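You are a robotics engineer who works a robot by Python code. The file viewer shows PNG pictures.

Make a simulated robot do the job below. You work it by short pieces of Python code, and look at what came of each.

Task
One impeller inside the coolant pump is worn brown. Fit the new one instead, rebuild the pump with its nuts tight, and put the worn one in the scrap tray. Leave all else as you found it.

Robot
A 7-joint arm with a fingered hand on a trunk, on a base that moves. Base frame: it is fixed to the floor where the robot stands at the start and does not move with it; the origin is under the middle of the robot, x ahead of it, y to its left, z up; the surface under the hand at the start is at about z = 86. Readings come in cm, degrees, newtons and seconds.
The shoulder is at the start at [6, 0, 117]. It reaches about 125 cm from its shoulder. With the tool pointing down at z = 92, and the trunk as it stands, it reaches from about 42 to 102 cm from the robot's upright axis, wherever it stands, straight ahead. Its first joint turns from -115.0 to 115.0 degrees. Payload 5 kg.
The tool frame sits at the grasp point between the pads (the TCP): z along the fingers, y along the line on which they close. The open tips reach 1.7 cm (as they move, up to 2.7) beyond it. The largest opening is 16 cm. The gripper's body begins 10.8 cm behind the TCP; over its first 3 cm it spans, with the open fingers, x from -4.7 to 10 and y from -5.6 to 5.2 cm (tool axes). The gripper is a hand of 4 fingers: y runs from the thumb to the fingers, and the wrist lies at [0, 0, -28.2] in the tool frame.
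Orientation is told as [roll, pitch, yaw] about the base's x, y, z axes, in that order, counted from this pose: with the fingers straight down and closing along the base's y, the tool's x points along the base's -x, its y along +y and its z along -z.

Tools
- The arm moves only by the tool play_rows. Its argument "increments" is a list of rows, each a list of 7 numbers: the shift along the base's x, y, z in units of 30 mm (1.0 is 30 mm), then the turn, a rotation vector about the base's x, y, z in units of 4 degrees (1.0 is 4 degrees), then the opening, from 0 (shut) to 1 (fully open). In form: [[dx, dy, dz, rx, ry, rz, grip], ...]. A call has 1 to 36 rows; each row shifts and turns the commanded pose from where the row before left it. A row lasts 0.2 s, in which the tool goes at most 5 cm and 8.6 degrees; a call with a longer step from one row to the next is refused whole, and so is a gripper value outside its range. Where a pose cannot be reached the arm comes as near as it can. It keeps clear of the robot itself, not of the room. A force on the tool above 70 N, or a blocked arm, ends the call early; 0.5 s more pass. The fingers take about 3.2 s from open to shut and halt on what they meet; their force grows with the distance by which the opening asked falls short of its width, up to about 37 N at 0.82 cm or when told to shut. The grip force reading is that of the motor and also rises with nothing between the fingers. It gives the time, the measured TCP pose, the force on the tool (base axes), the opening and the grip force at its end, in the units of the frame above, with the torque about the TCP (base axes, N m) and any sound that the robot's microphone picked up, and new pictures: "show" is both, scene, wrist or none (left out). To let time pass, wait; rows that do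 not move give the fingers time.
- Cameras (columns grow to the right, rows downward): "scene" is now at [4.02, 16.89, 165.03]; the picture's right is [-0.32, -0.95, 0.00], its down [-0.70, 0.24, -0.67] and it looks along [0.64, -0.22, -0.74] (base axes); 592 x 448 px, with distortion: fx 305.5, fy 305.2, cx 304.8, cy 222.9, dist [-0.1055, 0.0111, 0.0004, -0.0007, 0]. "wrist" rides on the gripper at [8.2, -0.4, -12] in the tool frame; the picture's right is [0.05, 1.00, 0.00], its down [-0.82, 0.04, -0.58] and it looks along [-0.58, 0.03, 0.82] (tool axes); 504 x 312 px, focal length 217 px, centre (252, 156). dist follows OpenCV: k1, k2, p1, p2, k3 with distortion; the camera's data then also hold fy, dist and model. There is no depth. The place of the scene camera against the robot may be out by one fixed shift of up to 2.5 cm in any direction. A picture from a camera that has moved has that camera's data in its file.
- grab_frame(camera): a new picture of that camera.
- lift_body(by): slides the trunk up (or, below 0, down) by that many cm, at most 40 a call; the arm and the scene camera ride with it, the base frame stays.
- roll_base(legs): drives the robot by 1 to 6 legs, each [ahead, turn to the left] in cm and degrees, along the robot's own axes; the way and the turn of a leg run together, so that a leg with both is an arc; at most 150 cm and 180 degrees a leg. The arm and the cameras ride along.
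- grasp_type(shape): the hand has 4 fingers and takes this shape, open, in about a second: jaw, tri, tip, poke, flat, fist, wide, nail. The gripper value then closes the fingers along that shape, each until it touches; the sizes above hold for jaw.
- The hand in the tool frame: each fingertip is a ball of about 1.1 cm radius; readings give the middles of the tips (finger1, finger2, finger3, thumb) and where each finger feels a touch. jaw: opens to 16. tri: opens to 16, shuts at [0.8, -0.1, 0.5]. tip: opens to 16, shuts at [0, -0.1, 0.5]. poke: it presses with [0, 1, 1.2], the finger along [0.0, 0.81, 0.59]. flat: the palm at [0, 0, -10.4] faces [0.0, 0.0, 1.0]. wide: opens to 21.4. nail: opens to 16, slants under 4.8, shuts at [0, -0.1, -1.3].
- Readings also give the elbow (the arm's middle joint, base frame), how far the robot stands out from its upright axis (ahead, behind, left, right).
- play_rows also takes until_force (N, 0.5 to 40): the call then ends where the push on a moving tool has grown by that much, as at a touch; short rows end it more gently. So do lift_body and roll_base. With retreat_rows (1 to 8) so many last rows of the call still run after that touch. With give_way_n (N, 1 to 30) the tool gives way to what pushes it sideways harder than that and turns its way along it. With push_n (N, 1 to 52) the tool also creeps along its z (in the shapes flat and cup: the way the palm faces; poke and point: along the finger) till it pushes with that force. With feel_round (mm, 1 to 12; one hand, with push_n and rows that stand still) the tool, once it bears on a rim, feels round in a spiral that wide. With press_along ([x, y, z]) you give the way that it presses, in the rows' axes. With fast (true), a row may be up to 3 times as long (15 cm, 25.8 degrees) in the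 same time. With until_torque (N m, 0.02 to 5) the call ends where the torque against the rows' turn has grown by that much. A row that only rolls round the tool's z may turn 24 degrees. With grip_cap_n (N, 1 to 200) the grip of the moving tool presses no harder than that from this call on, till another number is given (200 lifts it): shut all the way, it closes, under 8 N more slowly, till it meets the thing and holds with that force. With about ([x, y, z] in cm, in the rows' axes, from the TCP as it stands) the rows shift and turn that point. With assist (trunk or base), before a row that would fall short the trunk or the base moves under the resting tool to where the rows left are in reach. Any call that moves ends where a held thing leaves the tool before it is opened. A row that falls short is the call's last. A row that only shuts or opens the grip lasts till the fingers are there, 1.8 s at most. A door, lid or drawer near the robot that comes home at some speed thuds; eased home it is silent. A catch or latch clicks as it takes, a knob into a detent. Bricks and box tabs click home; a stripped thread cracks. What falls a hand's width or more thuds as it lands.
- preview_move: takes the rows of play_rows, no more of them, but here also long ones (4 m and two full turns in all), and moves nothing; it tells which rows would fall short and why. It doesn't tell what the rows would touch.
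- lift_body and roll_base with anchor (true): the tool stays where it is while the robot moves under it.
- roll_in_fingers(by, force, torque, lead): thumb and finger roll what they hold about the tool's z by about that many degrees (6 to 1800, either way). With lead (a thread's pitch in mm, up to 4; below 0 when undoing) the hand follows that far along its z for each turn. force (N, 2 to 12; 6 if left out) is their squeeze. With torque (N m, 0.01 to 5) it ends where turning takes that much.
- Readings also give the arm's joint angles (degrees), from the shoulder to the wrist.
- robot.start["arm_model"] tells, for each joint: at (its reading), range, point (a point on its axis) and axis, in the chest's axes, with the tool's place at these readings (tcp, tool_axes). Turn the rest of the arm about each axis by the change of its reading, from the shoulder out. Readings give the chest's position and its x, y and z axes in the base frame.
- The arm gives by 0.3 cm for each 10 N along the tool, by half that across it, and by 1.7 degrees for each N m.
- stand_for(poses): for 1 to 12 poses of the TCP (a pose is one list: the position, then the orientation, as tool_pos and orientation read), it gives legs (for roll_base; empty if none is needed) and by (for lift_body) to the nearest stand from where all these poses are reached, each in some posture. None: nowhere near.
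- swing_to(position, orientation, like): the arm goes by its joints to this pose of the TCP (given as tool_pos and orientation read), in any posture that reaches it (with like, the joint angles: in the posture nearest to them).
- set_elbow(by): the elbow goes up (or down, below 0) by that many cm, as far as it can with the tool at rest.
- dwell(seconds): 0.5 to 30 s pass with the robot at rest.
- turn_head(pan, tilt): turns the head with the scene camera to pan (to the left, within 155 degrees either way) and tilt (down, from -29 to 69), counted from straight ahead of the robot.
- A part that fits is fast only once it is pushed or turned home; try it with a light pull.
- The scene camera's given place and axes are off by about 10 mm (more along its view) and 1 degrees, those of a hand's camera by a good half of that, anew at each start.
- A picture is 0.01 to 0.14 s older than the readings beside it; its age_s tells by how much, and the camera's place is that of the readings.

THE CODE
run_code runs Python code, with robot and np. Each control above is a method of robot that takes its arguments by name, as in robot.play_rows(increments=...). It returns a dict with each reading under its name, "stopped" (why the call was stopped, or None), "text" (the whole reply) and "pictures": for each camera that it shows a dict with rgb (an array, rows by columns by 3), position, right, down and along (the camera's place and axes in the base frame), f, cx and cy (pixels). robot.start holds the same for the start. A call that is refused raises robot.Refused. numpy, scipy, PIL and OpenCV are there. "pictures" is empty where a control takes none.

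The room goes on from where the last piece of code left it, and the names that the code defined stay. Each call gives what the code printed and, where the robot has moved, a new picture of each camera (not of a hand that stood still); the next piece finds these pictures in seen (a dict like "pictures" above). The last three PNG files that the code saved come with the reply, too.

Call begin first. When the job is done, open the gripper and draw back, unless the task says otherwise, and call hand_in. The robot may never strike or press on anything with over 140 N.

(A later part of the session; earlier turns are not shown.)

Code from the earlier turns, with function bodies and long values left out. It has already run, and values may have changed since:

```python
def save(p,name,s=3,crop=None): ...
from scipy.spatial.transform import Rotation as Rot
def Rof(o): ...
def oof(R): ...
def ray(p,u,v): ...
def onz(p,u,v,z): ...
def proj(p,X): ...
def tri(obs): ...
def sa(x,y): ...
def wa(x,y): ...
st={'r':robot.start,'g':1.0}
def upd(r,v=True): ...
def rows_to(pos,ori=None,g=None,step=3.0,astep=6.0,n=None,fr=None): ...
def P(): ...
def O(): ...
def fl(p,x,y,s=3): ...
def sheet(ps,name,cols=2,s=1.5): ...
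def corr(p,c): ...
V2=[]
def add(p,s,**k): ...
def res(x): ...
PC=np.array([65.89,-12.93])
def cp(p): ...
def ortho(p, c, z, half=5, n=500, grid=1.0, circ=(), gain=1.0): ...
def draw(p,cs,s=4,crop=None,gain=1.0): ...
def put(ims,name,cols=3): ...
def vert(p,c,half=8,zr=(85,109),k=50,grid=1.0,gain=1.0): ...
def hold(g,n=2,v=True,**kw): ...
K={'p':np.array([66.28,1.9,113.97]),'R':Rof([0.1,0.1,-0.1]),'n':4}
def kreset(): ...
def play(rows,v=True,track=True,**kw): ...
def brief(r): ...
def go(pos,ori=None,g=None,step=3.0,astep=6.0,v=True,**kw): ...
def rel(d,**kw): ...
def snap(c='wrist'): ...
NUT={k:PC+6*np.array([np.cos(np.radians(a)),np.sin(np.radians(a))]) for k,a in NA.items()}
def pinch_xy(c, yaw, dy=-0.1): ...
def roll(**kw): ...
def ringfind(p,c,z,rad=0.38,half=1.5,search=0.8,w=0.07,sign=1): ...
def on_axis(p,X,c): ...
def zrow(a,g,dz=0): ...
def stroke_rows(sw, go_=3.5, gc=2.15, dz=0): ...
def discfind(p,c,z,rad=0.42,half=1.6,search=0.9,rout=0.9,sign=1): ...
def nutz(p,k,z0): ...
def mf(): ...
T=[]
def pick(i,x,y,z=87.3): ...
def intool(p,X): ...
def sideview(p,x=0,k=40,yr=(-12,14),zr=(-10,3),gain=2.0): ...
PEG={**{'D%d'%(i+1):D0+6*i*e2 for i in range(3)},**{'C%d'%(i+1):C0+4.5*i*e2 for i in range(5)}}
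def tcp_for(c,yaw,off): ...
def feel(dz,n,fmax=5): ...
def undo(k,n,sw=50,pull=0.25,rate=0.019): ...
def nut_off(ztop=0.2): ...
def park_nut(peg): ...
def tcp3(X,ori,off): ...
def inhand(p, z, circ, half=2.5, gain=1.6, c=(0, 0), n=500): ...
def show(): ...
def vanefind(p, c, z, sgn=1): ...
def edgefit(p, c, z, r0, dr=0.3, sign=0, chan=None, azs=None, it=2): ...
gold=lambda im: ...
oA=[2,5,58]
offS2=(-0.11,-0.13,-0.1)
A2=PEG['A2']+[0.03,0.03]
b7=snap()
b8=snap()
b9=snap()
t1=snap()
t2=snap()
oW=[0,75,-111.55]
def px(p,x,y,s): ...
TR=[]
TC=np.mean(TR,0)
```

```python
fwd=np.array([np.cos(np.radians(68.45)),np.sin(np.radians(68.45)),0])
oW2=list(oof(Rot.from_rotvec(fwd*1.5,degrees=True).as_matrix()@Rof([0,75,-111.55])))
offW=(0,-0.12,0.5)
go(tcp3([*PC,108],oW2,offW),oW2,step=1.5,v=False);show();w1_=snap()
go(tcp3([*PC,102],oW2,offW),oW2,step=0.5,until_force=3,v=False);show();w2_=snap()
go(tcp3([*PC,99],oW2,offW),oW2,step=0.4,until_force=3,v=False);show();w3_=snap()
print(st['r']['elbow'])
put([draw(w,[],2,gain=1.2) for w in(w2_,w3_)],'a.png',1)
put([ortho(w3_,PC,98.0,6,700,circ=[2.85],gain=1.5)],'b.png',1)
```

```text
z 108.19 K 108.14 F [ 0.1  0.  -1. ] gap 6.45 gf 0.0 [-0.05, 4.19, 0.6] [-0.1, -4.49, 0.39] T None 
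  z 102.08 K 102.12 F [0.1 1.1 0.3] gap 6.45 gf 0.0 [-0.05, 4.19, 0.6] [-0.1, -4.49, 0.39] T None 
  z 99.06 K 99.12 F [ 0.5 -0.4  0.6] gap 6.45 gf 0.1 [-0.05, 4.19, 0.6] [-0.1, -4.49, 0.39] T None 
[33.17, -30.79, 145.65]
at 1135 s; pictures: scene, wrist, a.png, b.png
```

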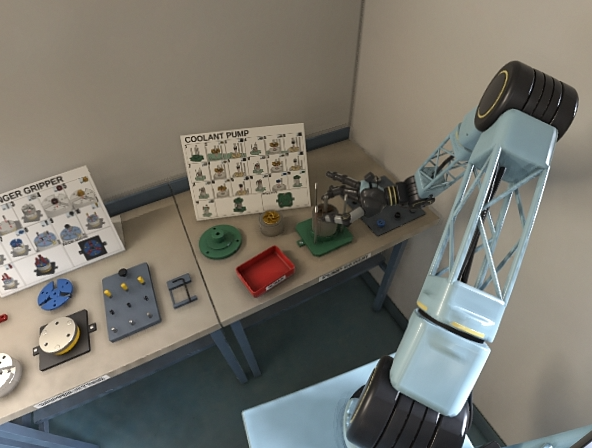

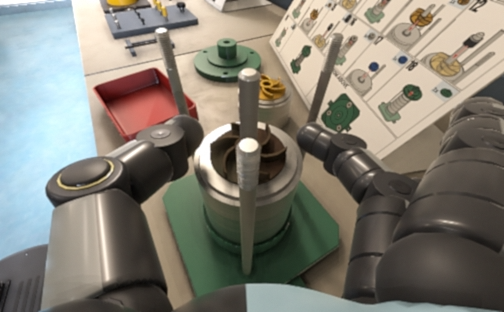

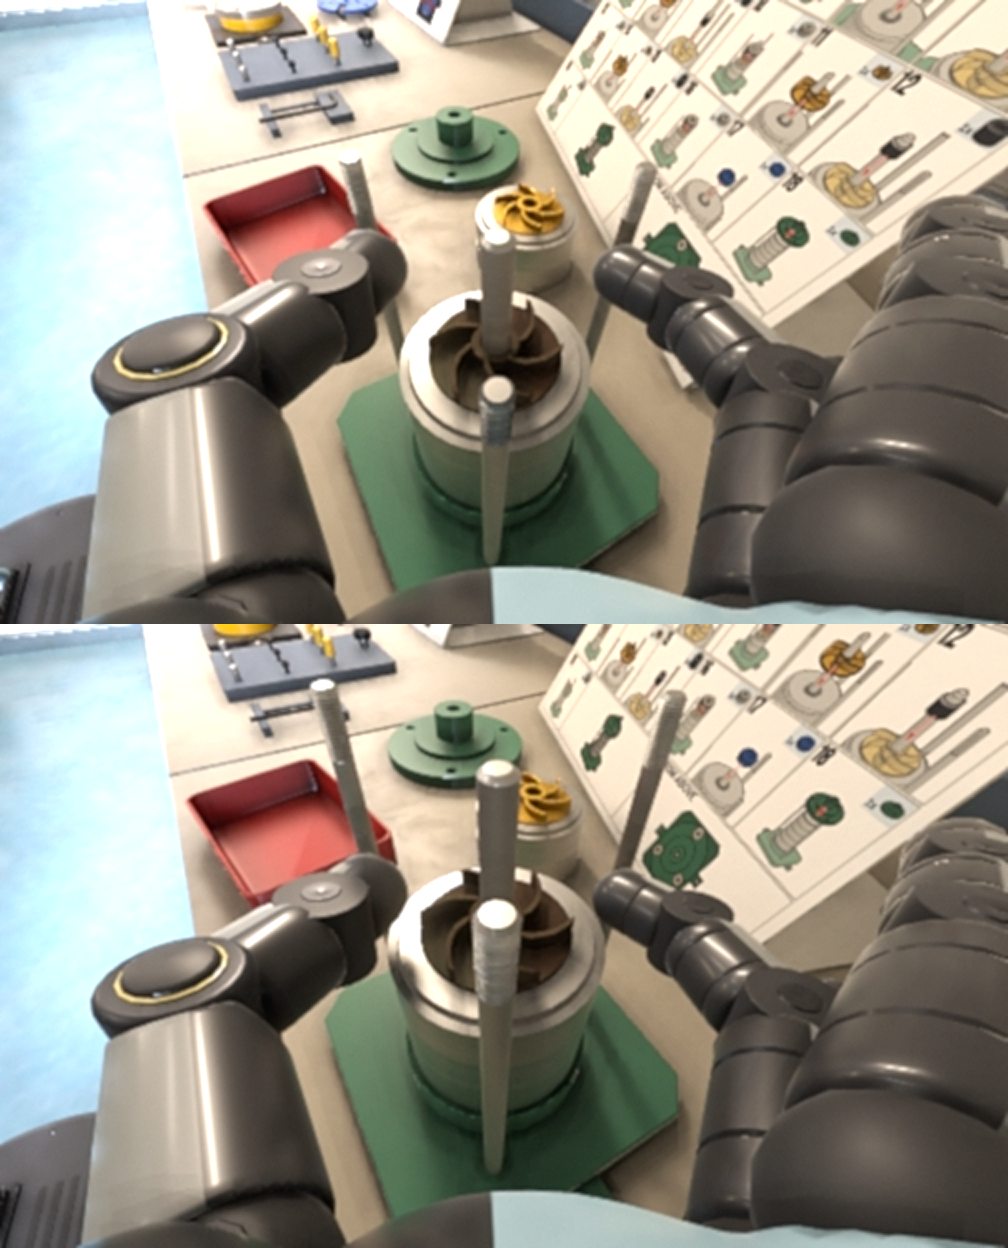

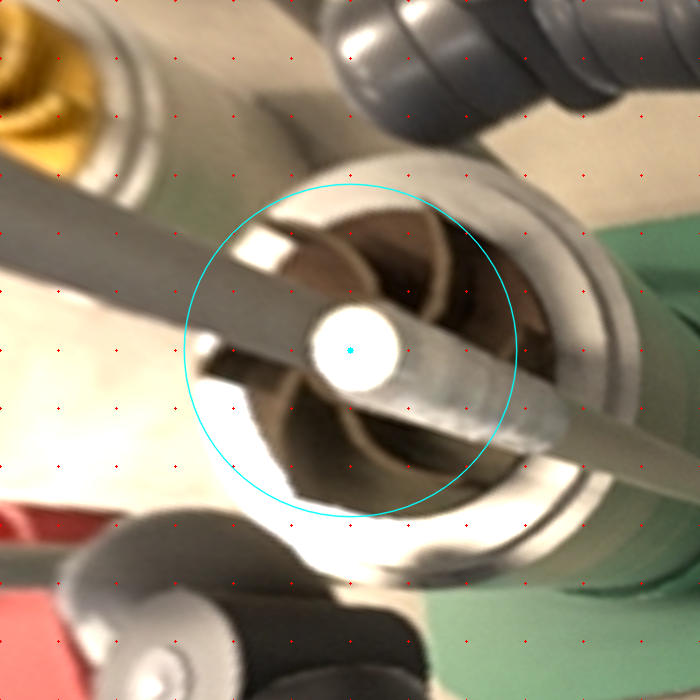

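```python
cs=[(*PC,103.75,0.45)]+[(*NUT[k],104.75,0.33) for k in NUT]+[(*PC,96.95,3.8),(*PC,98.02,2.85)]
put([draw(w3_,cs,5,(150,20,360,220))],'a.png',1)
```

```text
at 1135 s; pictures: a.png
```

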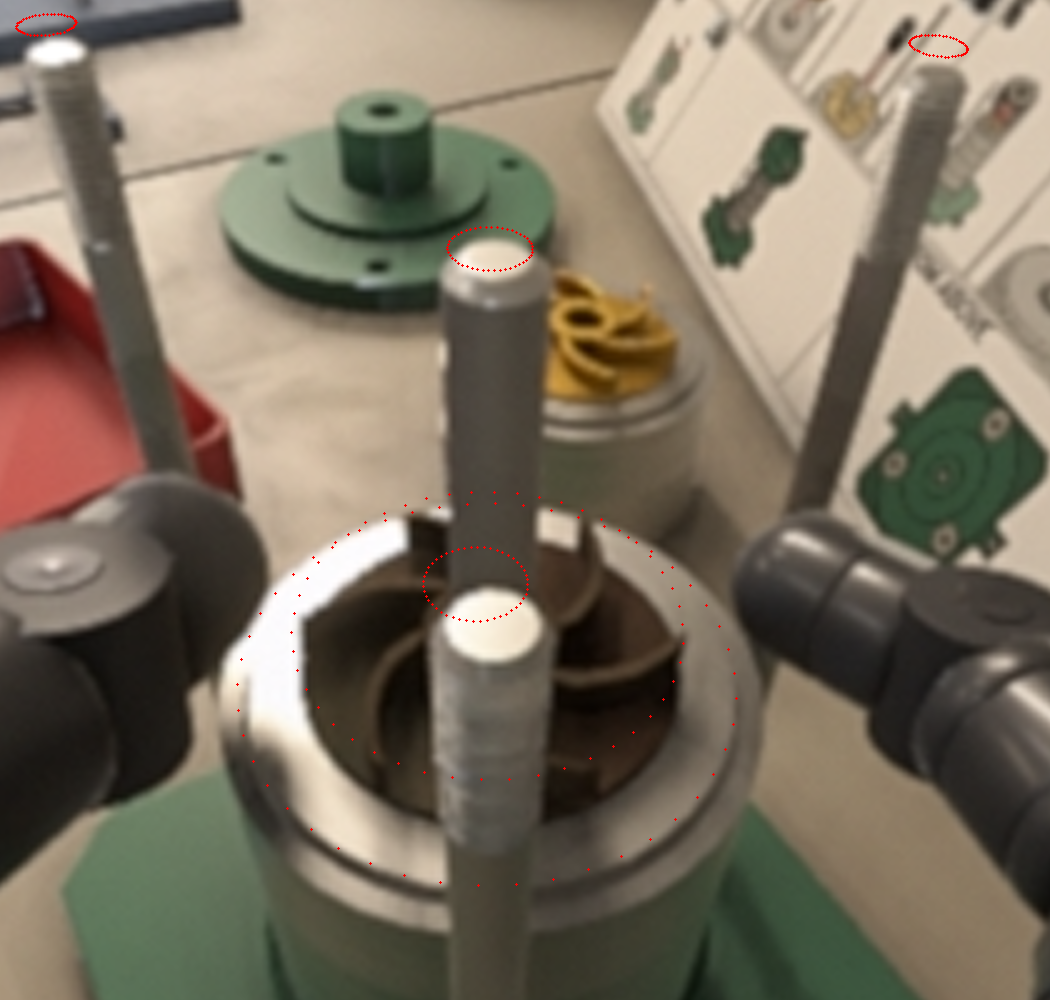

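```python
hold(5.9/16,2,v=False)
go(tcp3([*PC,97.6],oW2,offW),oW2,step=0.1,until_force=2,v=False);show()
play([zrow(0,st['g'],-0.05)]+[zrow(0,st['g'])]*2,v=False,track=False);show()
hold(5.5/16,3,v=False,grip_cap_n=12);show()
hold(4.7/16,3,v=False);show()
i2=snap()
put([draw(i2,[],5,(150,60,360,220))],'a.png',1)
```

```text
z 97.92 K 97.92 F [-0.1  0.2  1.8] gap 5.96 gf 0.2 [-0.02, 4.03, 0.61] [0.0, -4.29, 0.41] T [None, [-0.81, 3.7, 0.74], None, [-0.68, -3.47, 0.78]] 
  z 97.94 K 97.87 F [-0.96 -0.31  2.08] gap 5.72 gf 0.1 [0.01, 4.0, 0.65] [-0.03, -4.2, 0.51] T [None, [-0.83, 3.66, 0.98], None, [-0.68, -3.45, 0.81]] 
  z 98.01 K 97.87 F [-0.62  0.02  3.67] gap 5.53 gf 1.2 [0.04, 3.77, 0.61] [-0.01, -4.06, 0.37] T [None, [-0.63, 3.32, 0.71], None, [-0.35, -3.22, 0.55]] 
  z 98.02 K 97.87 F [-0.77  0.43  4.52] gap 5.28 gf 12.4 [0.03, 3.57, 0.6] [-0.08, -3.89, 0.42] T [None, [-0.27, 3.06, 0.8], None, [-0.12, -3.05, 0.39]]
at 1142 s; pictures: scene, wrist, a.png
```

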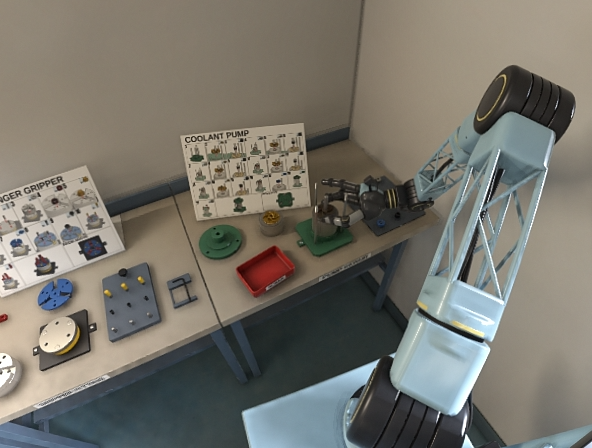

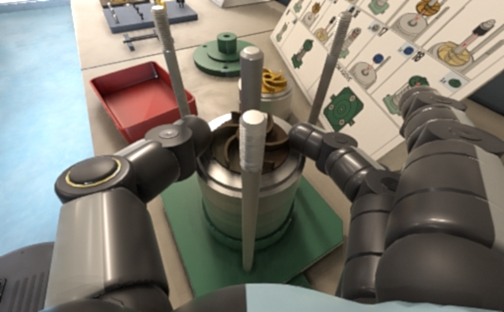

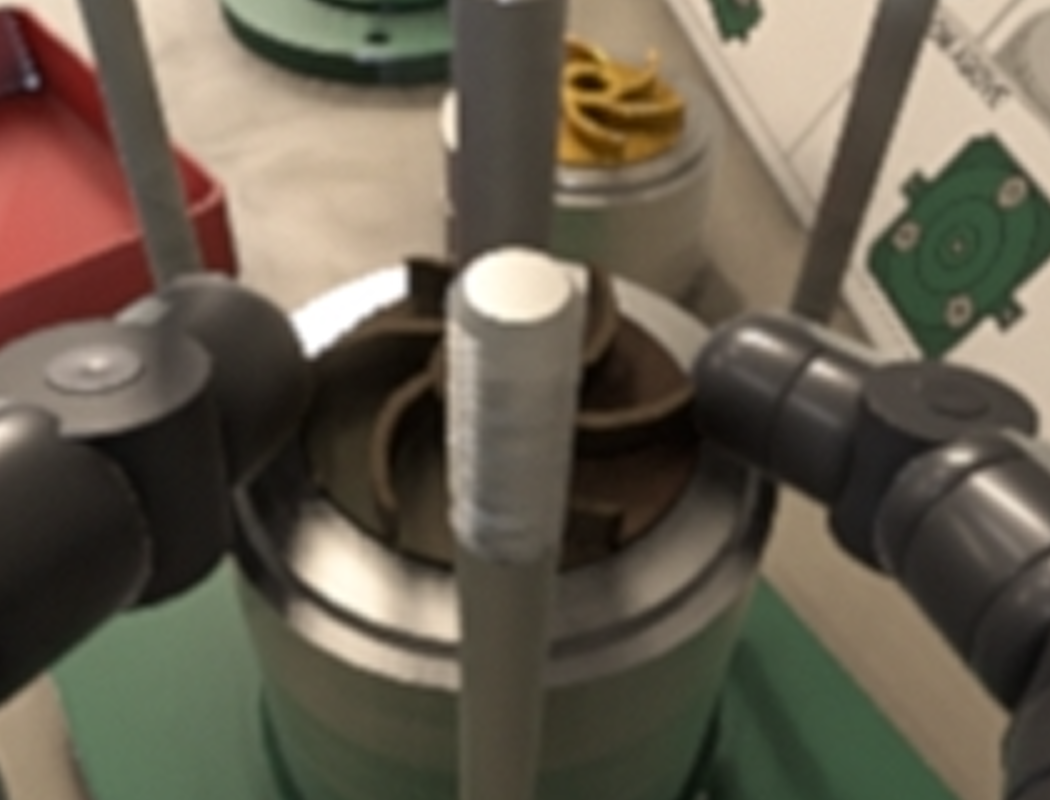

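```python
for i in range(5):
    play([zrow(0,st['g'],0.2)]+[zrow(0,st['g'])]*3,v=False,track=False);show()
i3=snap()
g=st['g']
play([zrow(0,g,0.4),zrow(0,g,-0.4)]*6+[zrow(0,g)]*20,track=False,v=False);show()
hold(g,30,v=False);show()
i4=snap()
put([draw(i3,[],4,(150,60,360,220)),draw(i4,[],4,(150,60,360,220))],'a.png',2)
```

```text
z 98.04 K 98.07 F [-0.6   0.97  1.39] gap 5.24 gf 11.7 [0.03, 3.57, 0.6] [-0.08, -3.89, 0.42] T [None, [-0.21, 3.04, 0.75], None, [-0.15, -3.0, 0.44]] 
  z 98.14 K 98.27 F [-2.75  0.81 -1.81] gap 5.23 gf 11.5 [0.03, 3.57, 0.6] [-0.08, -3.89, 0.42] T [None, [0.04, 2.75, 0.84], None, [0.03, -2.96, 0.43]] 
  z 98.27 K 98.47 F [-1.4  0.  -1.1] gap 5.23 gf 12.3 [0.03, 3.57, 0.6] [-0.08, -3.89, 0.42] T [None, [0.02, 2.82, 0.78], None, [0.03, -2.83, 0.38]] 
  z 98.57 K 98.67 F [-4.   -0.44 -2.35] gap 5.19 gf 12.2 [0.07, 3.51, 0.59] [-0.08, -3.89, 0.42] T [None, [0.02, 2.77, 0.87], None, [0.01, -2.97, 0.43]] 
  z 98.75 K 98.87 F [-4.94 -0.85 -2.3 ] gap 5.19 gf 11.6 [0.07, 3.51, 0.59] [-0.08, -3.89, 0.42] T [None, [-0.02, 2.84, 0.69], None, [-0.04, -2.97, 0.34]] 
  z 98.86 K 98.87 F [-1.77 -1.76 -0.04] gap 5.17 gf 11.8 [-0.03, 3.59, 0.57] [-0.08, -3.89, 0.42] T [None, [0.0, 2.78, 0.78], None, [0.02, -2.93, 0.28]] 
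  z 98.85 K 98.87 F [-1.38 -2.12 -0.09] gap 5.18 gf 11.9 [0.06, 3.52, 0.53] [-0.08, -3.89, 0.42] T [None, [0.03, 2.79, 0.78], None, [0.06, -2.87, 0.23]]
at 1160 s; pictures: scene, wrist, a.png
```

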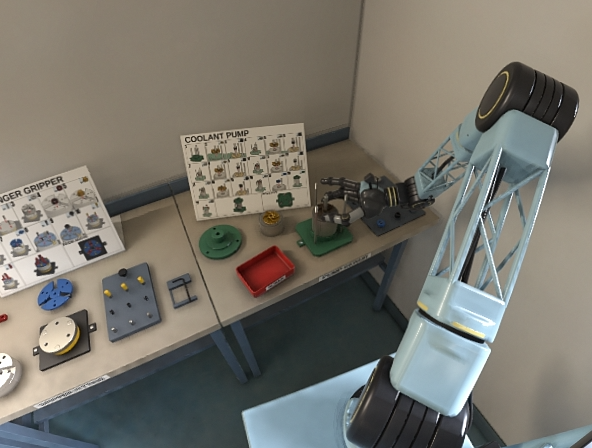

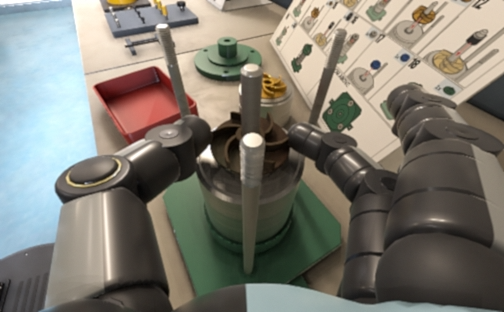

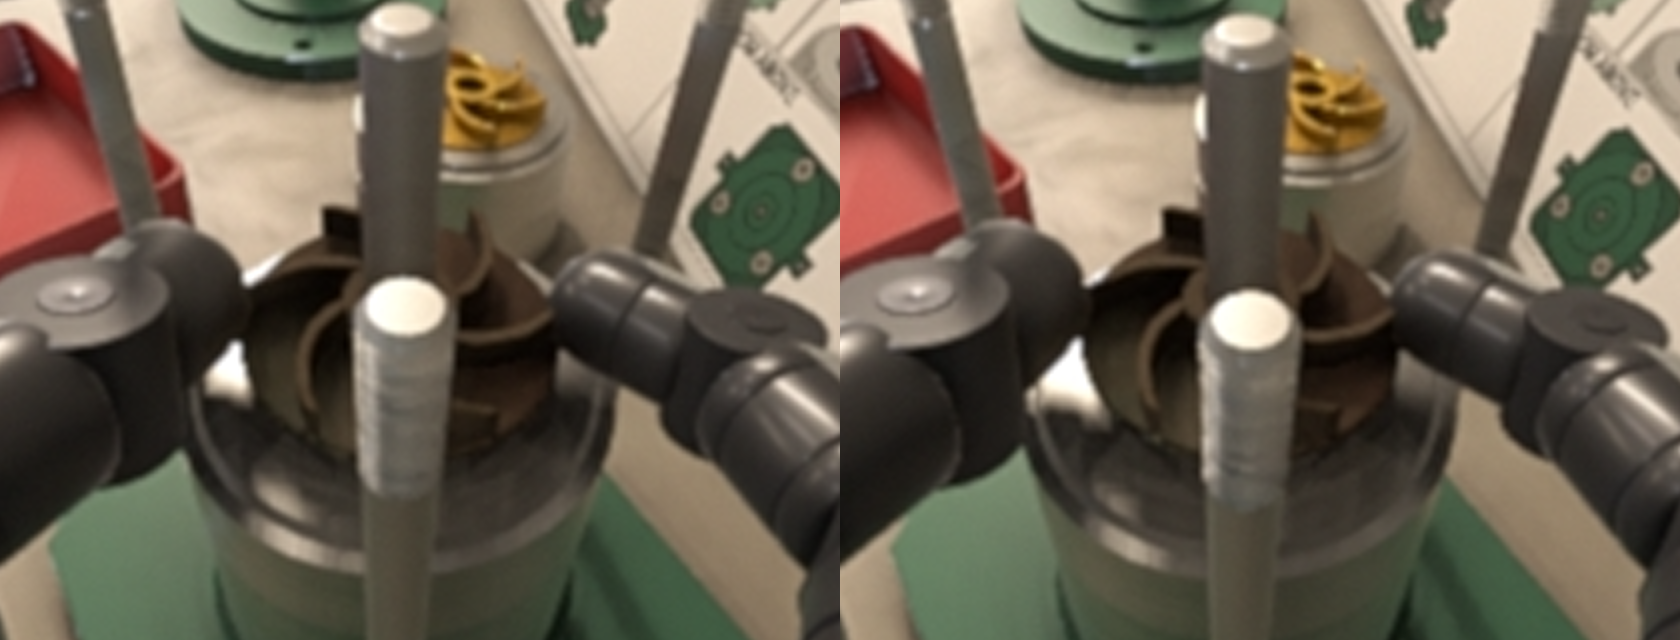

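```python
def slide(dz,n,k=45,fmax=6,v=True,dead=0.6):
    for i in range(n):
        f=mf()[:2];d=np.clip(np.where(np.abs(f)>dead,f/k,0),-0.1,0.1)
        r=play([[d[0]/3,d[1]/3,dz/3,0,0,0,st['g']]]+[zrow(0,st['g'])]*3,v=False,track=False)
        if v: print(K['p'],r['tool_pos'][2],mf(),r['finger_gap'],r['grip_force'],r.get('touch'),r.get('sound',''))
        if abs(mf()[2])>fmax or r['stopped']: print('stop',r['stopped']);return False
    return True
slide(0.45,15)
i5=snap()
put([draw(i5,[],4,(150,60,360,220))],'a.png',1)
```

```text
[ 65.76 -13.54  99.32] 99.23 [-0.72 -0.08 -1.13] 5.18 11.9 [None, [0.04, 2.77, 0.79], None, [-0.03, -2.99, 0.36]] 
[ 65.74 -13.54  99.77] 99.68 [-0.16 -0.08 -0.51] 5.17 12.3 [None, [-0.06, 2.8, 0.74], None, [-0.04, -2.88, 0.35]] 
[ 65.74 -13.54 100.22] 100.25 [-1.37  0.49 -0.65] 5.18 12.0 [None, [0.06, 2.84, 0.64], None, [0.02, -3.01, 0.43]] 
[ 65.71 -13.54 100.67] 100.66 [-0.63  0.37 -0.59] 5.18 12.2 [None, [0.06, 2.77, 0.76], None, [0.04, -3.03, 0.49]] 
[ 65.7  -13.54 101.12] 101.07 [-0.57  0.41 -0.32] 5.18 12.6 [None, [0.06, 2.81, 0.69], None, [0.0, -2.94, 0.45]] 
[ 65.7  -13.54 101.57] 101.55 [ 0.34 -1.32 -0.51] 5.17 12.2 [None, [-0.07, 2.8, 0.66], None, [0.03, -2.89, 0.21]] 
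[ 65.7  -13.57 102.02] 102.03 [-0.15 -0.23 -0.71] 5.17 11.7 [None, [-0.01, 2.82, 0.72], None, [0.11, -2.92, 0.38]] 
[ 65.7  -13.57 102.47] 102.53 [ 0.66 -0.16 -0.97] 5.17 11.5 [None, [-0.02, 2.78, 0.67], None, [-0.07, -2.86, 0.42]] 
[ 65.71 -13.57 102.92] 102.92 [-0.81  0.49 -1.04] 5.17 12.2 [None, [-0.07, 2.8, 0.73], None, [0.03, -2.89, 0.35]] 
[ 65.7  -13.57 103.37] 103.38 [-1.15  0.3  -0.46] 5.17 12.2 [None, [0.01, 2.89, 0.68], None, [0.0, -2.88, 0.33]] 
[ 65.67 -13.57 103.82] 103.81 [-0.67  0.13 -0.77] 5.17 12.2 [None, [0.05, 2.72, 0.71], None, [-0.02, -2.93, 0.27]] 
[ 65.66 -13.57 104.27] 104.34 [-0.08  1.34 -0.78] 5.17 12.3 [None, [0.05, 2.78, 0.76], None, [0.03, -2.89, 0.4]] 
[ 65.66 -13.54 104.72] 104.81 [ 0.15  0.17 -0.69] 5.17 11.5 [None, [-0.04, 2.76, 0.62], None, [0.03, -2.92, 0.25]] 
[ 65.66 -13.54 105.17] 105.06 [-0.07  0.26 -0.71] 5.17 11.4 [None, [0.02, 2.75, 0.64], None, [0.03, -2.9, 0.25]] 
[ 65.66 -13.54 105.62] 105.68 [-0.11 -0.28 -1.21] 5.17 12.0 [None, [0.07, 2.78, 0.72], None, [0.05, -2.88, 0.27]]
at 1173 s; pictures: scene, wrist, a.png
```

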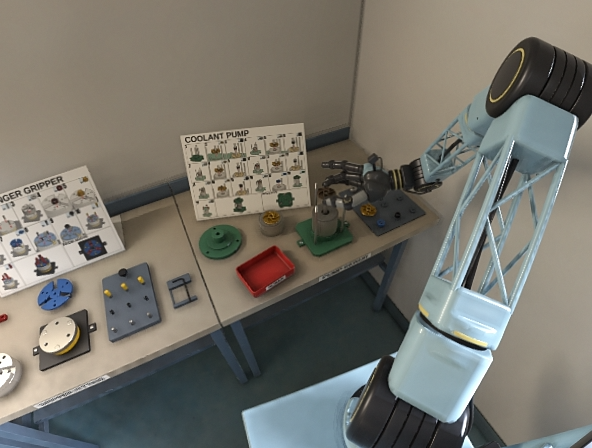

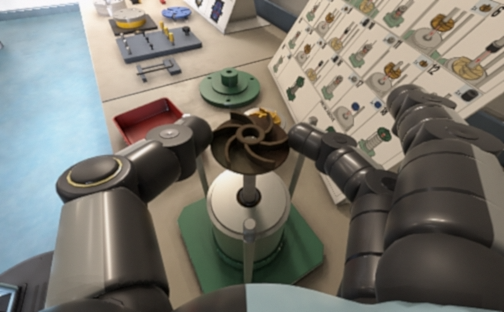

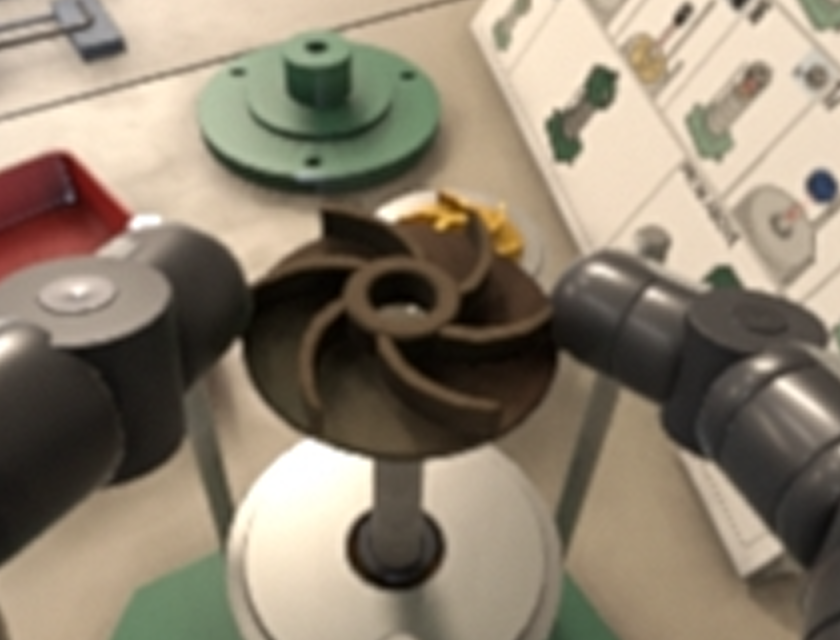

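```python
rel([0,0,5],step=1,v=False);show()
go([56.9,9.6,110.5],step=1.5,v=False);show()
go([56.9,9.6,101],step=1.5,v=False);show()
go([56.9,10,100],[0,25,-111.55],astep=3,v=False);show()
go([56.9,10.2,100],[0,25,19],astep=4,v=False);show()
t3=snap()
put([ortho(t3,TC,90,10,800,grid=1)],'a.png',1)
```

```text
z 110.57 K 110.6 F [-0.8  0.6  0. ] gap 5.17 gf 12.4 [0.03, 3.5, 0.63] [0.02, -3.91, 0.37] T [None, [0.02, 2.76, 0.72], None, [0.01, -2.92, 0.26]] 
  z 110.42 K 110.47 F [-0.7  0.  -1.2] gap 5.17 gf 11.9 [0.03, 3.5, 0.63] [0.02, -3.91, 0.37] T [None, [0.05, 2.81, 0.72], None, [0.02, -2.86, 0.34]] 
  z 100.91 K 100.98 F [-0.1  0.4 -0.5] gap 5.17 gf 12.1 [0.03, 3.5, 0.63] [0.02, -3.91, 0.37] T [None, [0.03, 2.78, 0.68], None, [-0.03, -2.92, 0.27]] 
  z 100.0 K 100.0 F [-1.  -1.1 -0.8] gap 5.17 gf 11.9 [0.03, 3.5, 0.63] [0.02, -3.91, 0.37] T [None, [0.02, 2.77, 0.75], None, [0.03, -2.95, 0.3]] 
  z 99.94 K 99.99 F [ 0.5  0.9 -0.3] gap 5.17 gf 12.1 [0.03, 3.5, 0.63] [0.02, -3.91, 0.37] T [None, [-0.02, 2.84, 0.69], None, [-0.02, -2.91, 0.23]]
at 1191 s; pictures: scene, wrist, a.png
```

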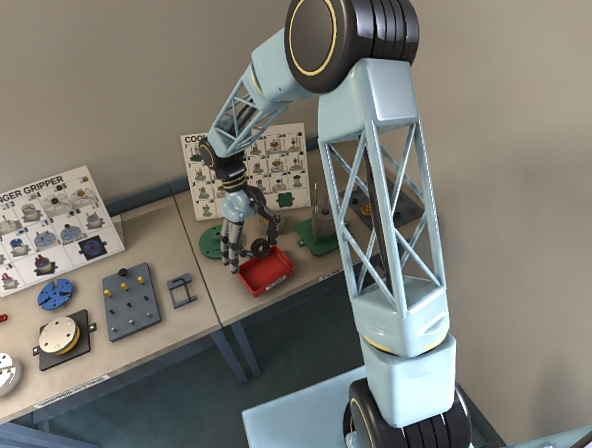

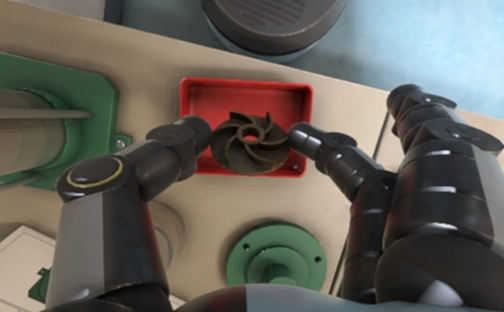

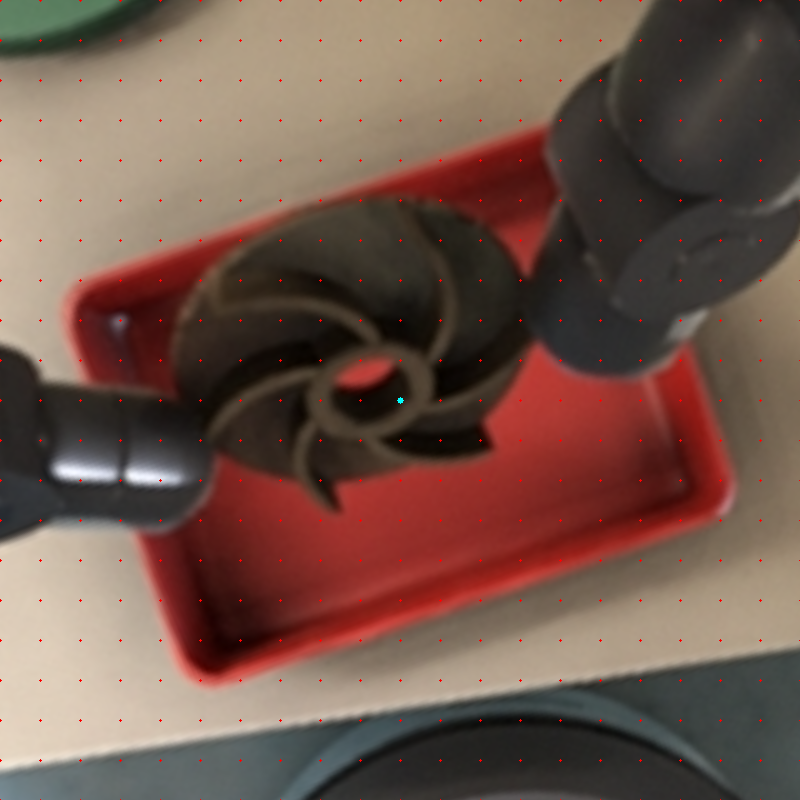

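```python
u19=np.array([np.cos(np.radians(19)),np.sin(np.radians(19))]);u109=np.array([-u19[1],u19[0]])
cT=np.array([57.0,9.95])+0.7*u109-0.8*u19
oT=[0,25,19]
go(tcp3([*cT,93],oT,(0,0,0.5)),oT,step=1,until_force=3,v=False);show()
go(tcp3([*cT,90],oT,(0,0,0.5)),oT,step=0.3,until_force=2,v=False);show()
t4=snap()
go(tcp3([*cT,88.6],oT,(0,0,0.5)),oT,step=0.12,until_force=2,v=False);show()
t5=snap()
put([draw(t4,[],2,gain=1.2),draw(t5,[],2,gain=1.2)],'a.png',1)
```

```text
z 93.38 K 93.44 F [ 0.  -0.5 -0.6] gap 5.17 gf 11.8 [0.03, 3.5, 0.63] [0.02, -3.91, 0.37] T [None, [0.03, 2.78, 0.75], None, [-0.01, -2.88, 0.22]] 
  z 90.54 K 90.47 F [-0.6  0.7 -1.4] gap 5.17 gf 11.6 [0.03, 3.5, 0.63] [0.02, -3.91, 0.37] T [None, [0.0, 2.85, 0.73], None, [0.04, -2.87, 0.31]] 
  z 89.57 K 89.57 F [0.5 0.5 0.1] gap 5.17 gf 12.2 [0.03, 3.5, 0.63] [0.02, -3.91, 0.37] T [None, [0.05, 2.82, 0.72], None, [0.04, -2.92, 0.25]]
at 1199 s; pictures: scene, wrist, a.png
```

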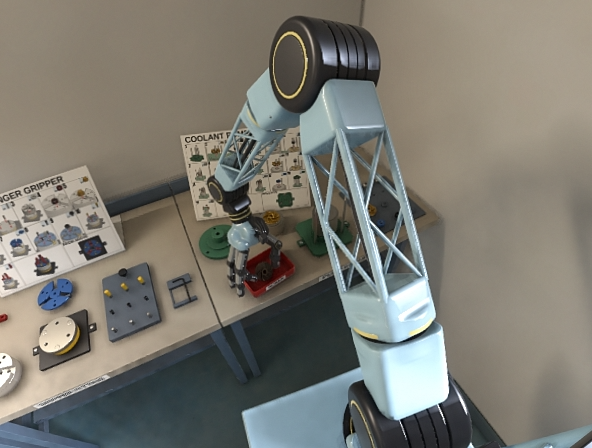

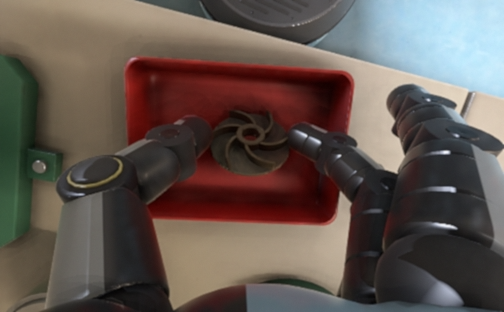

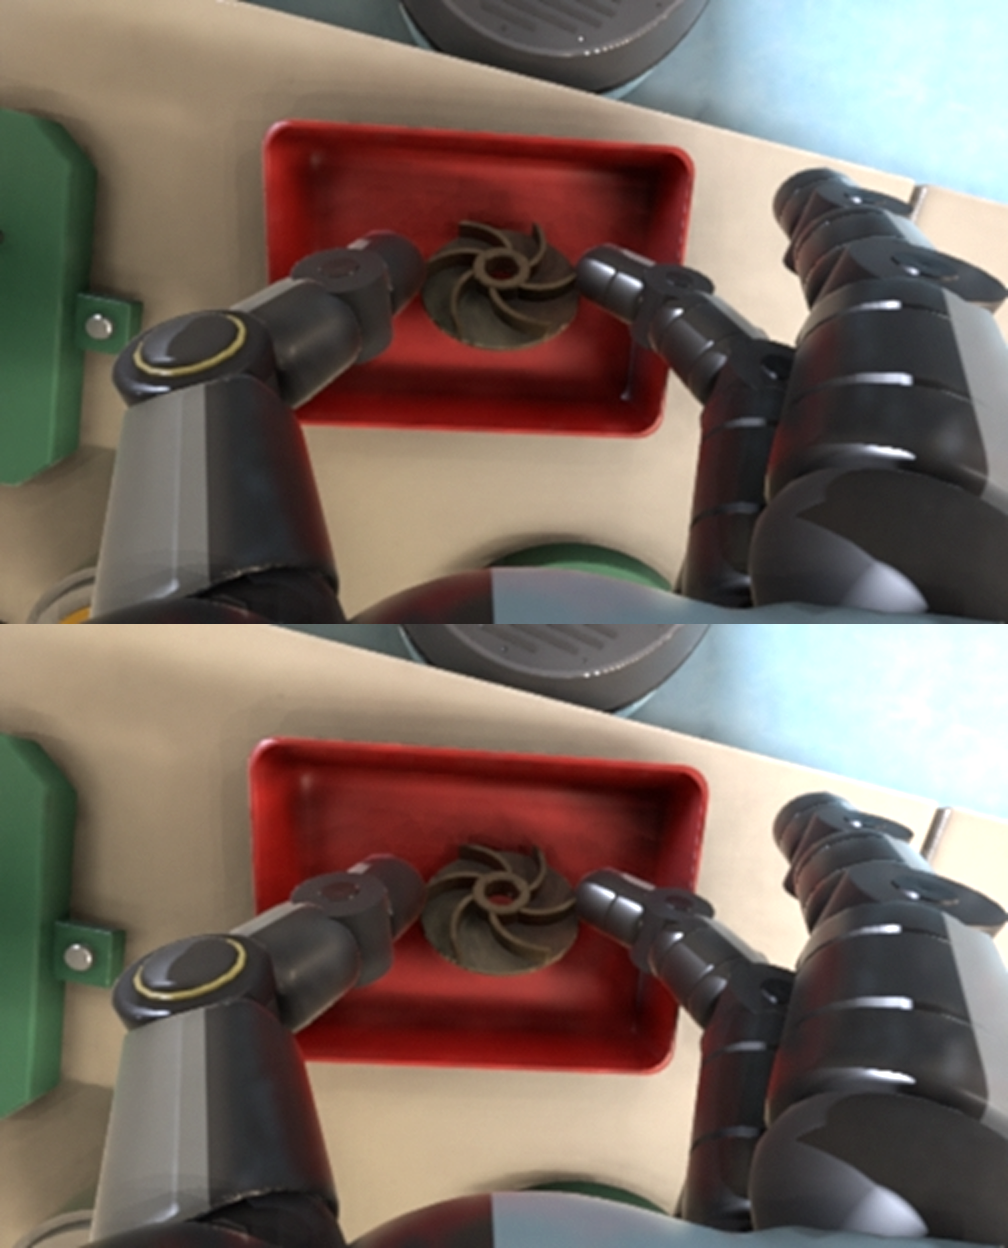

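```python
hold(6.2/16,3)
rel([0,0,6],step=0.8,until_force=4,v=False);t6=snap()
go([*K['p'][:2],111],[0,0,0],v=False)
go([*PEG['B1'],111],-40,g=6.8/16,v=False)
go([*PEG['B1'],93],-40,step=2,v=False);n1=snap()
go([*PEG['B1'],91],-40,step=1,v=False);n2=snap()
for p in(n1,n2,T[3],V2[5]):
    print(edgefit(p,PEG['B1'],87.5,2.85,chan=gold,sign=-1))
put([draw(t6,[],2,gain=1.2)],'a.png',1)
put([ortho(n1,PEG['B1'],87.5,4,circ=[2.85]),ortho(n2,PEG['B1'],87.5,4,circ=[2.85]),ortho(n2,PEG['B1'],88.4,4,circ=[1.05,0.63])],'b.png',3)
```

```text
pos [56.13, 10.49, 89.58] K [56.14 10.5  89.57] ori [0.1, 25.0, 19.4] F [-0.5, -0.3, -0.3] M [0.0, 0.02, -0.01] gap 6.07 gf 0.0 stop None t 1201.2
    {'mean force': [-0.15, -0.01, 0.07]}
(array([ 69.82, -32.1 ,  87.5 ]), np.float64(3.022), 0.015)
(array([ 69.89, -32.12,  87.5 ]), np.float64(3.002), 0.022)
(array([ 69.81, -32.01,  87.5 ]), np.float64(3.012), 0.036)
(array([ 69.82, -32.  ,  87.5 ]), np.float64(3.037), 0.034)
at 1213 s; pictures: scene, wrist, a.png, b.png
```

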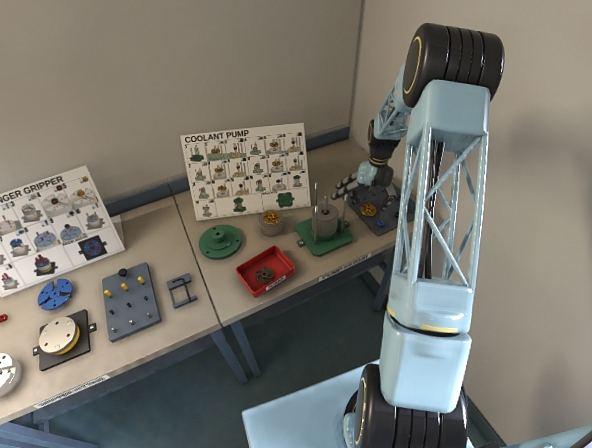

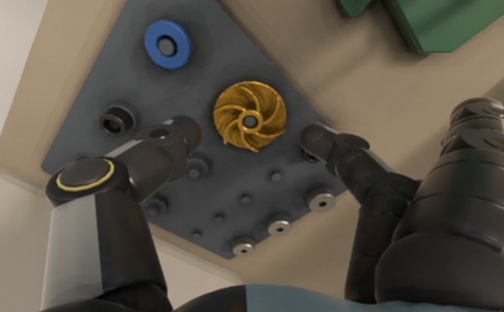

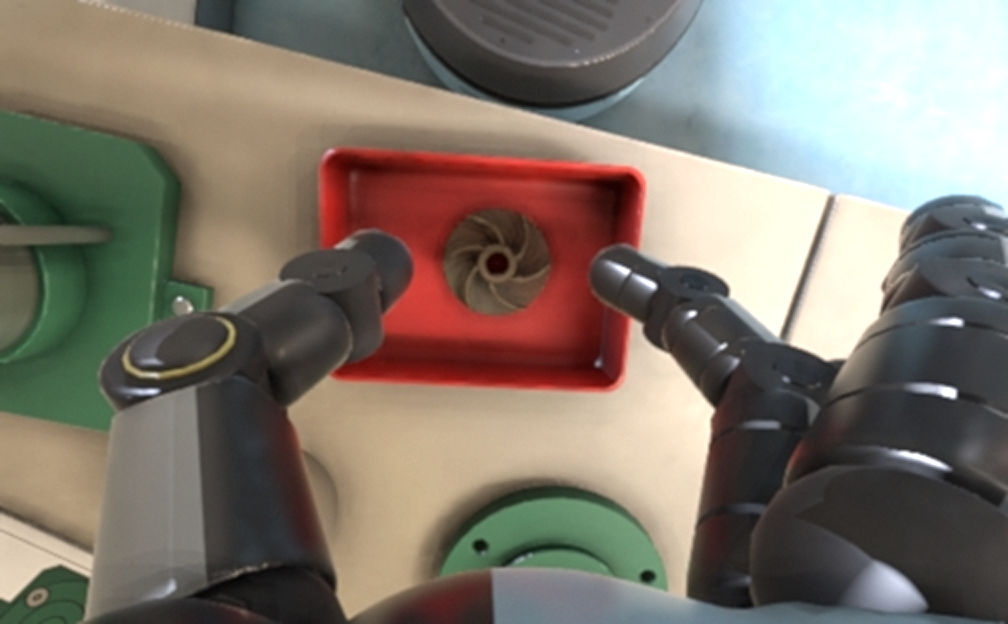

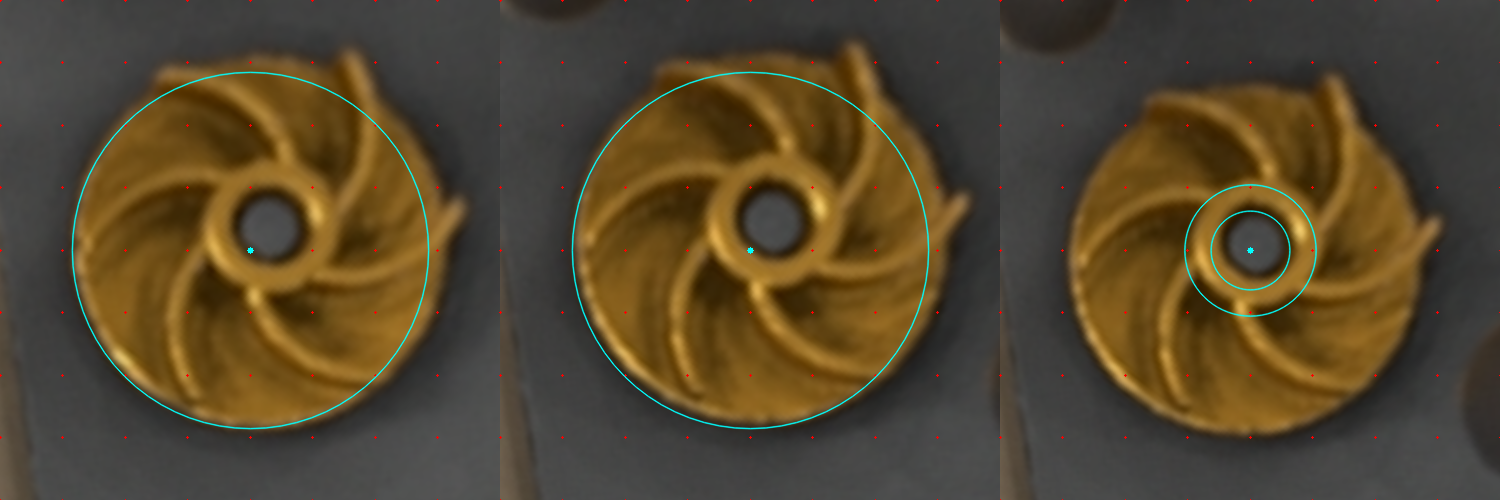

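```python
NB=np.array([69.78,-31.98]);offI=(0,-0.12,0.5);oN=[0,0,-40]
go(tcp3([*NB,89.5],oN,offI),oN,step=0.6,until_force=3,v=False);show()
go(tcp3([*NB,88.1],oN,offI),oN,step=0.12,until_force=2,v=False);show()
hold(4.5/16,3,v=False,grip_cap_n=16);show()
n3=snap()
slide(0.3,5)
rel([0,0,3],step=0.8,v=False);show()
n4=snap()
put([draw(n3,[],4,(160,60,340,200),1.3),draw(n4,[],4,(160,60,340,200),1.3)],'a.png',2)
put([inhand(n4,0.0,[1.05,0.63],4,1.3,c=(0,-0.1)),inhand(n4,0.85,[2.85],4,1.3,c=(0,-0.1))],'b.png',2)
```

```text
z 90.19 K 90.03 F [ 0.2 -0.2 -0.3] gap 6.7 gf 0.2 [0.01, 4.37, 0.55] [0.01, -4.6, 0.35] T None 
  z 88.47 K 88.58 F [-0.3  0.2  0.3] gap 6.7 gf 0.0 [0.01, 4.37, 0.55] [0.01, -4.6, 0.35] T None 
  z 88.46 K 88.58 F [-0.47 -0.64  0.01] gap 5.07 gf 15.6 [-0.02, 3.54, 0.55] [-0.01, -3.78, 0.42] T [None, [0.01, 2.78, 0.6], None, [0.12, -2.87, 0.38]] 
[ 69.84 -31.9   88.88] 88.78 [-0.91 -0.62 -1.2 ] 5.07 15.9 [None, [0.03, 2.88, 0.67], None, [0.05, -2.77, 0.4]] 
[ 69.82 -31.91  89.18] 89.16 [-0.45  0.08 -0.4 ] 5.07 15.9 [None, [0.01, 2.76, 0.56], None, [0.05, -2.75, 0.36]] 
[ 69.82 -31.91  89.48] 89.46 [ 0.12  0.05 -0.57] 5.07 16.5 [None, [-0.08, 2.85, 0.55], None, [0.06, -2.78, 0.43]] 
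[ 69.82 -31.91  89.78] 89.74 [ 0.31 -0.11 -0.15] 5.07 16.0 [None, [0.06, 2.83, 0.61], None, [0.11, -2.83, 0.42]] 
[ 69.82 -31.91  90.08] 90.06 [-0.37  0.34 -0.7 ] 5.07 16.0 [None, [0.02, 2.77, 0.61], None, [0.06, -2.82, 0.39]] 
  z 92.98 K 93.06 F [ 0.3  0.2 -1.2] gap 5.07 gf 15.9 [-0.02, 3.54, 0.55] [-0.01, -3.78, 0.42] T [None, [0.03, 2.75, 0.56], None, [0.12, -2.74, 0.38]]
at 1226 s; pictures: scene, wrist, a.png, b.png
```

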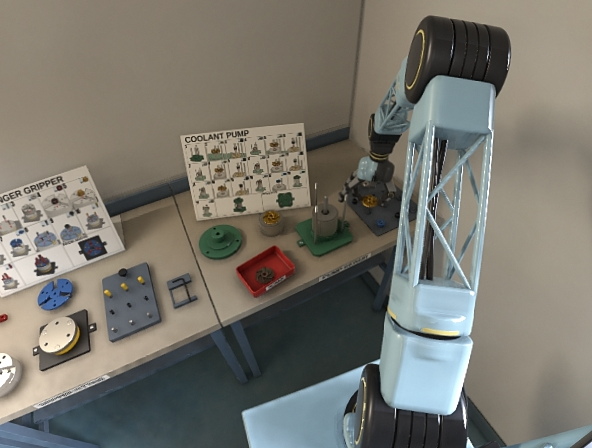

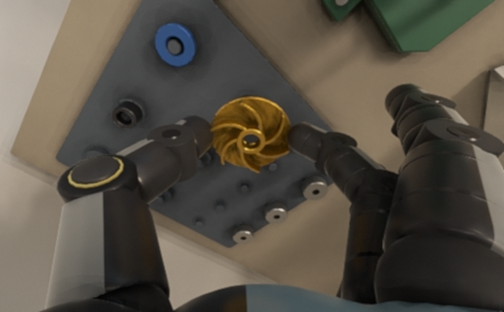

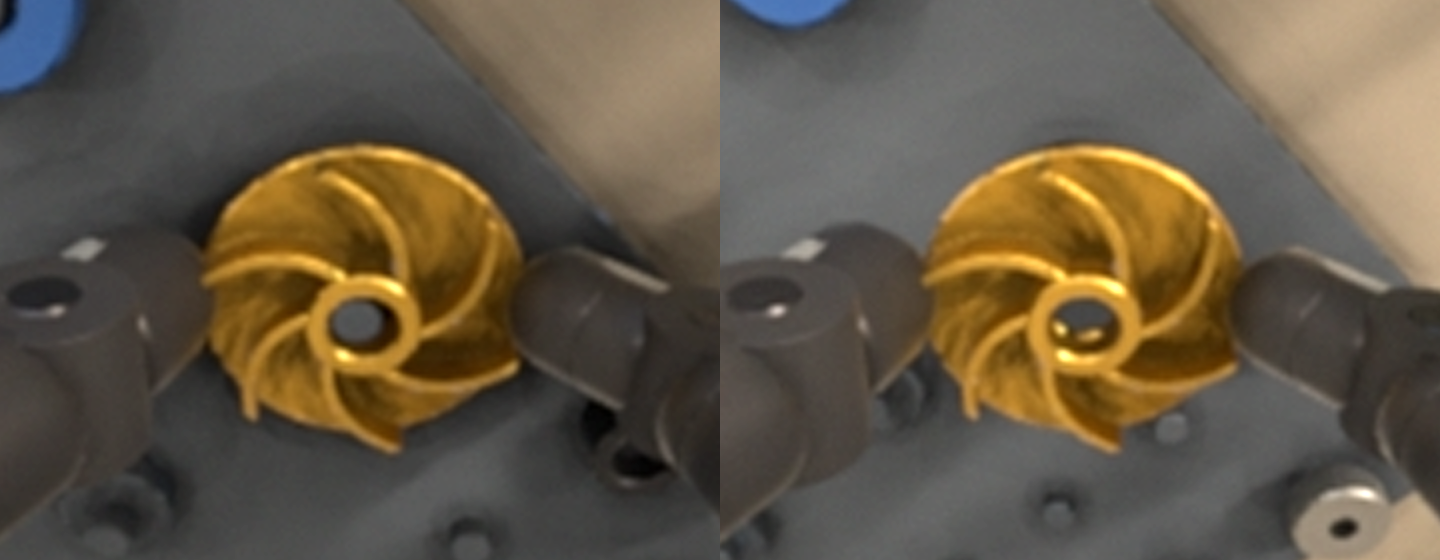

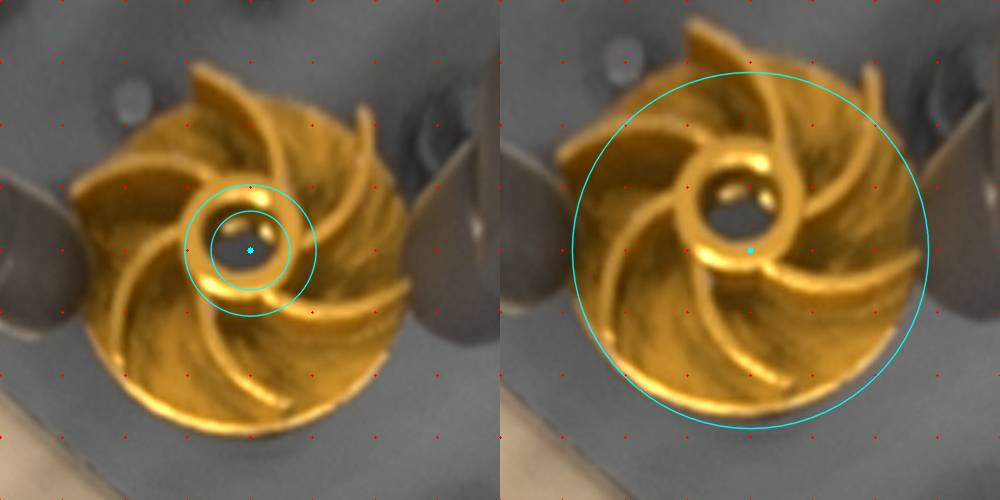

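```python
go([*K['p'][:2],108.5],step=2,v=False)
oI=[0,0,4];offI=(-0.03,0.03,0.85)
go(tcp3([*PC,107.6],oI,offI),oI,step=2,astep=4,v=False);n5=snap()
go(tcp3([*PC,104.1],oI,offI),oI,step=0.5,until_force=2.5,v=False);show();n6=snap()
X,_=discfind(n5,PC,103.65,rad=0.45,rout=0.7,search=0.5,sign=-1);print(X)
put([draw(n5,[(*PC,103.65,0.45)],7,(200,70,310,190),1.3),draw(n6,[(*PC,103.65,0.45)],7,(200,70,310,190),1.3)],'a.png',2)
```

```text
z 104.74 K 104.92 F [-0.1  0.1 -1.4] gap 5.07 gf 16.0 [-0.02, 3.54, 0.55] [-0.01, -3.78, 0.42] T [None, [-0.04, 2.75, 0.56], None, [0.14, -2.82, 0.4]] 
[ 65.48 -13.12 103.65]
at 1232 s; pictures: scene, wrist, a.png
```

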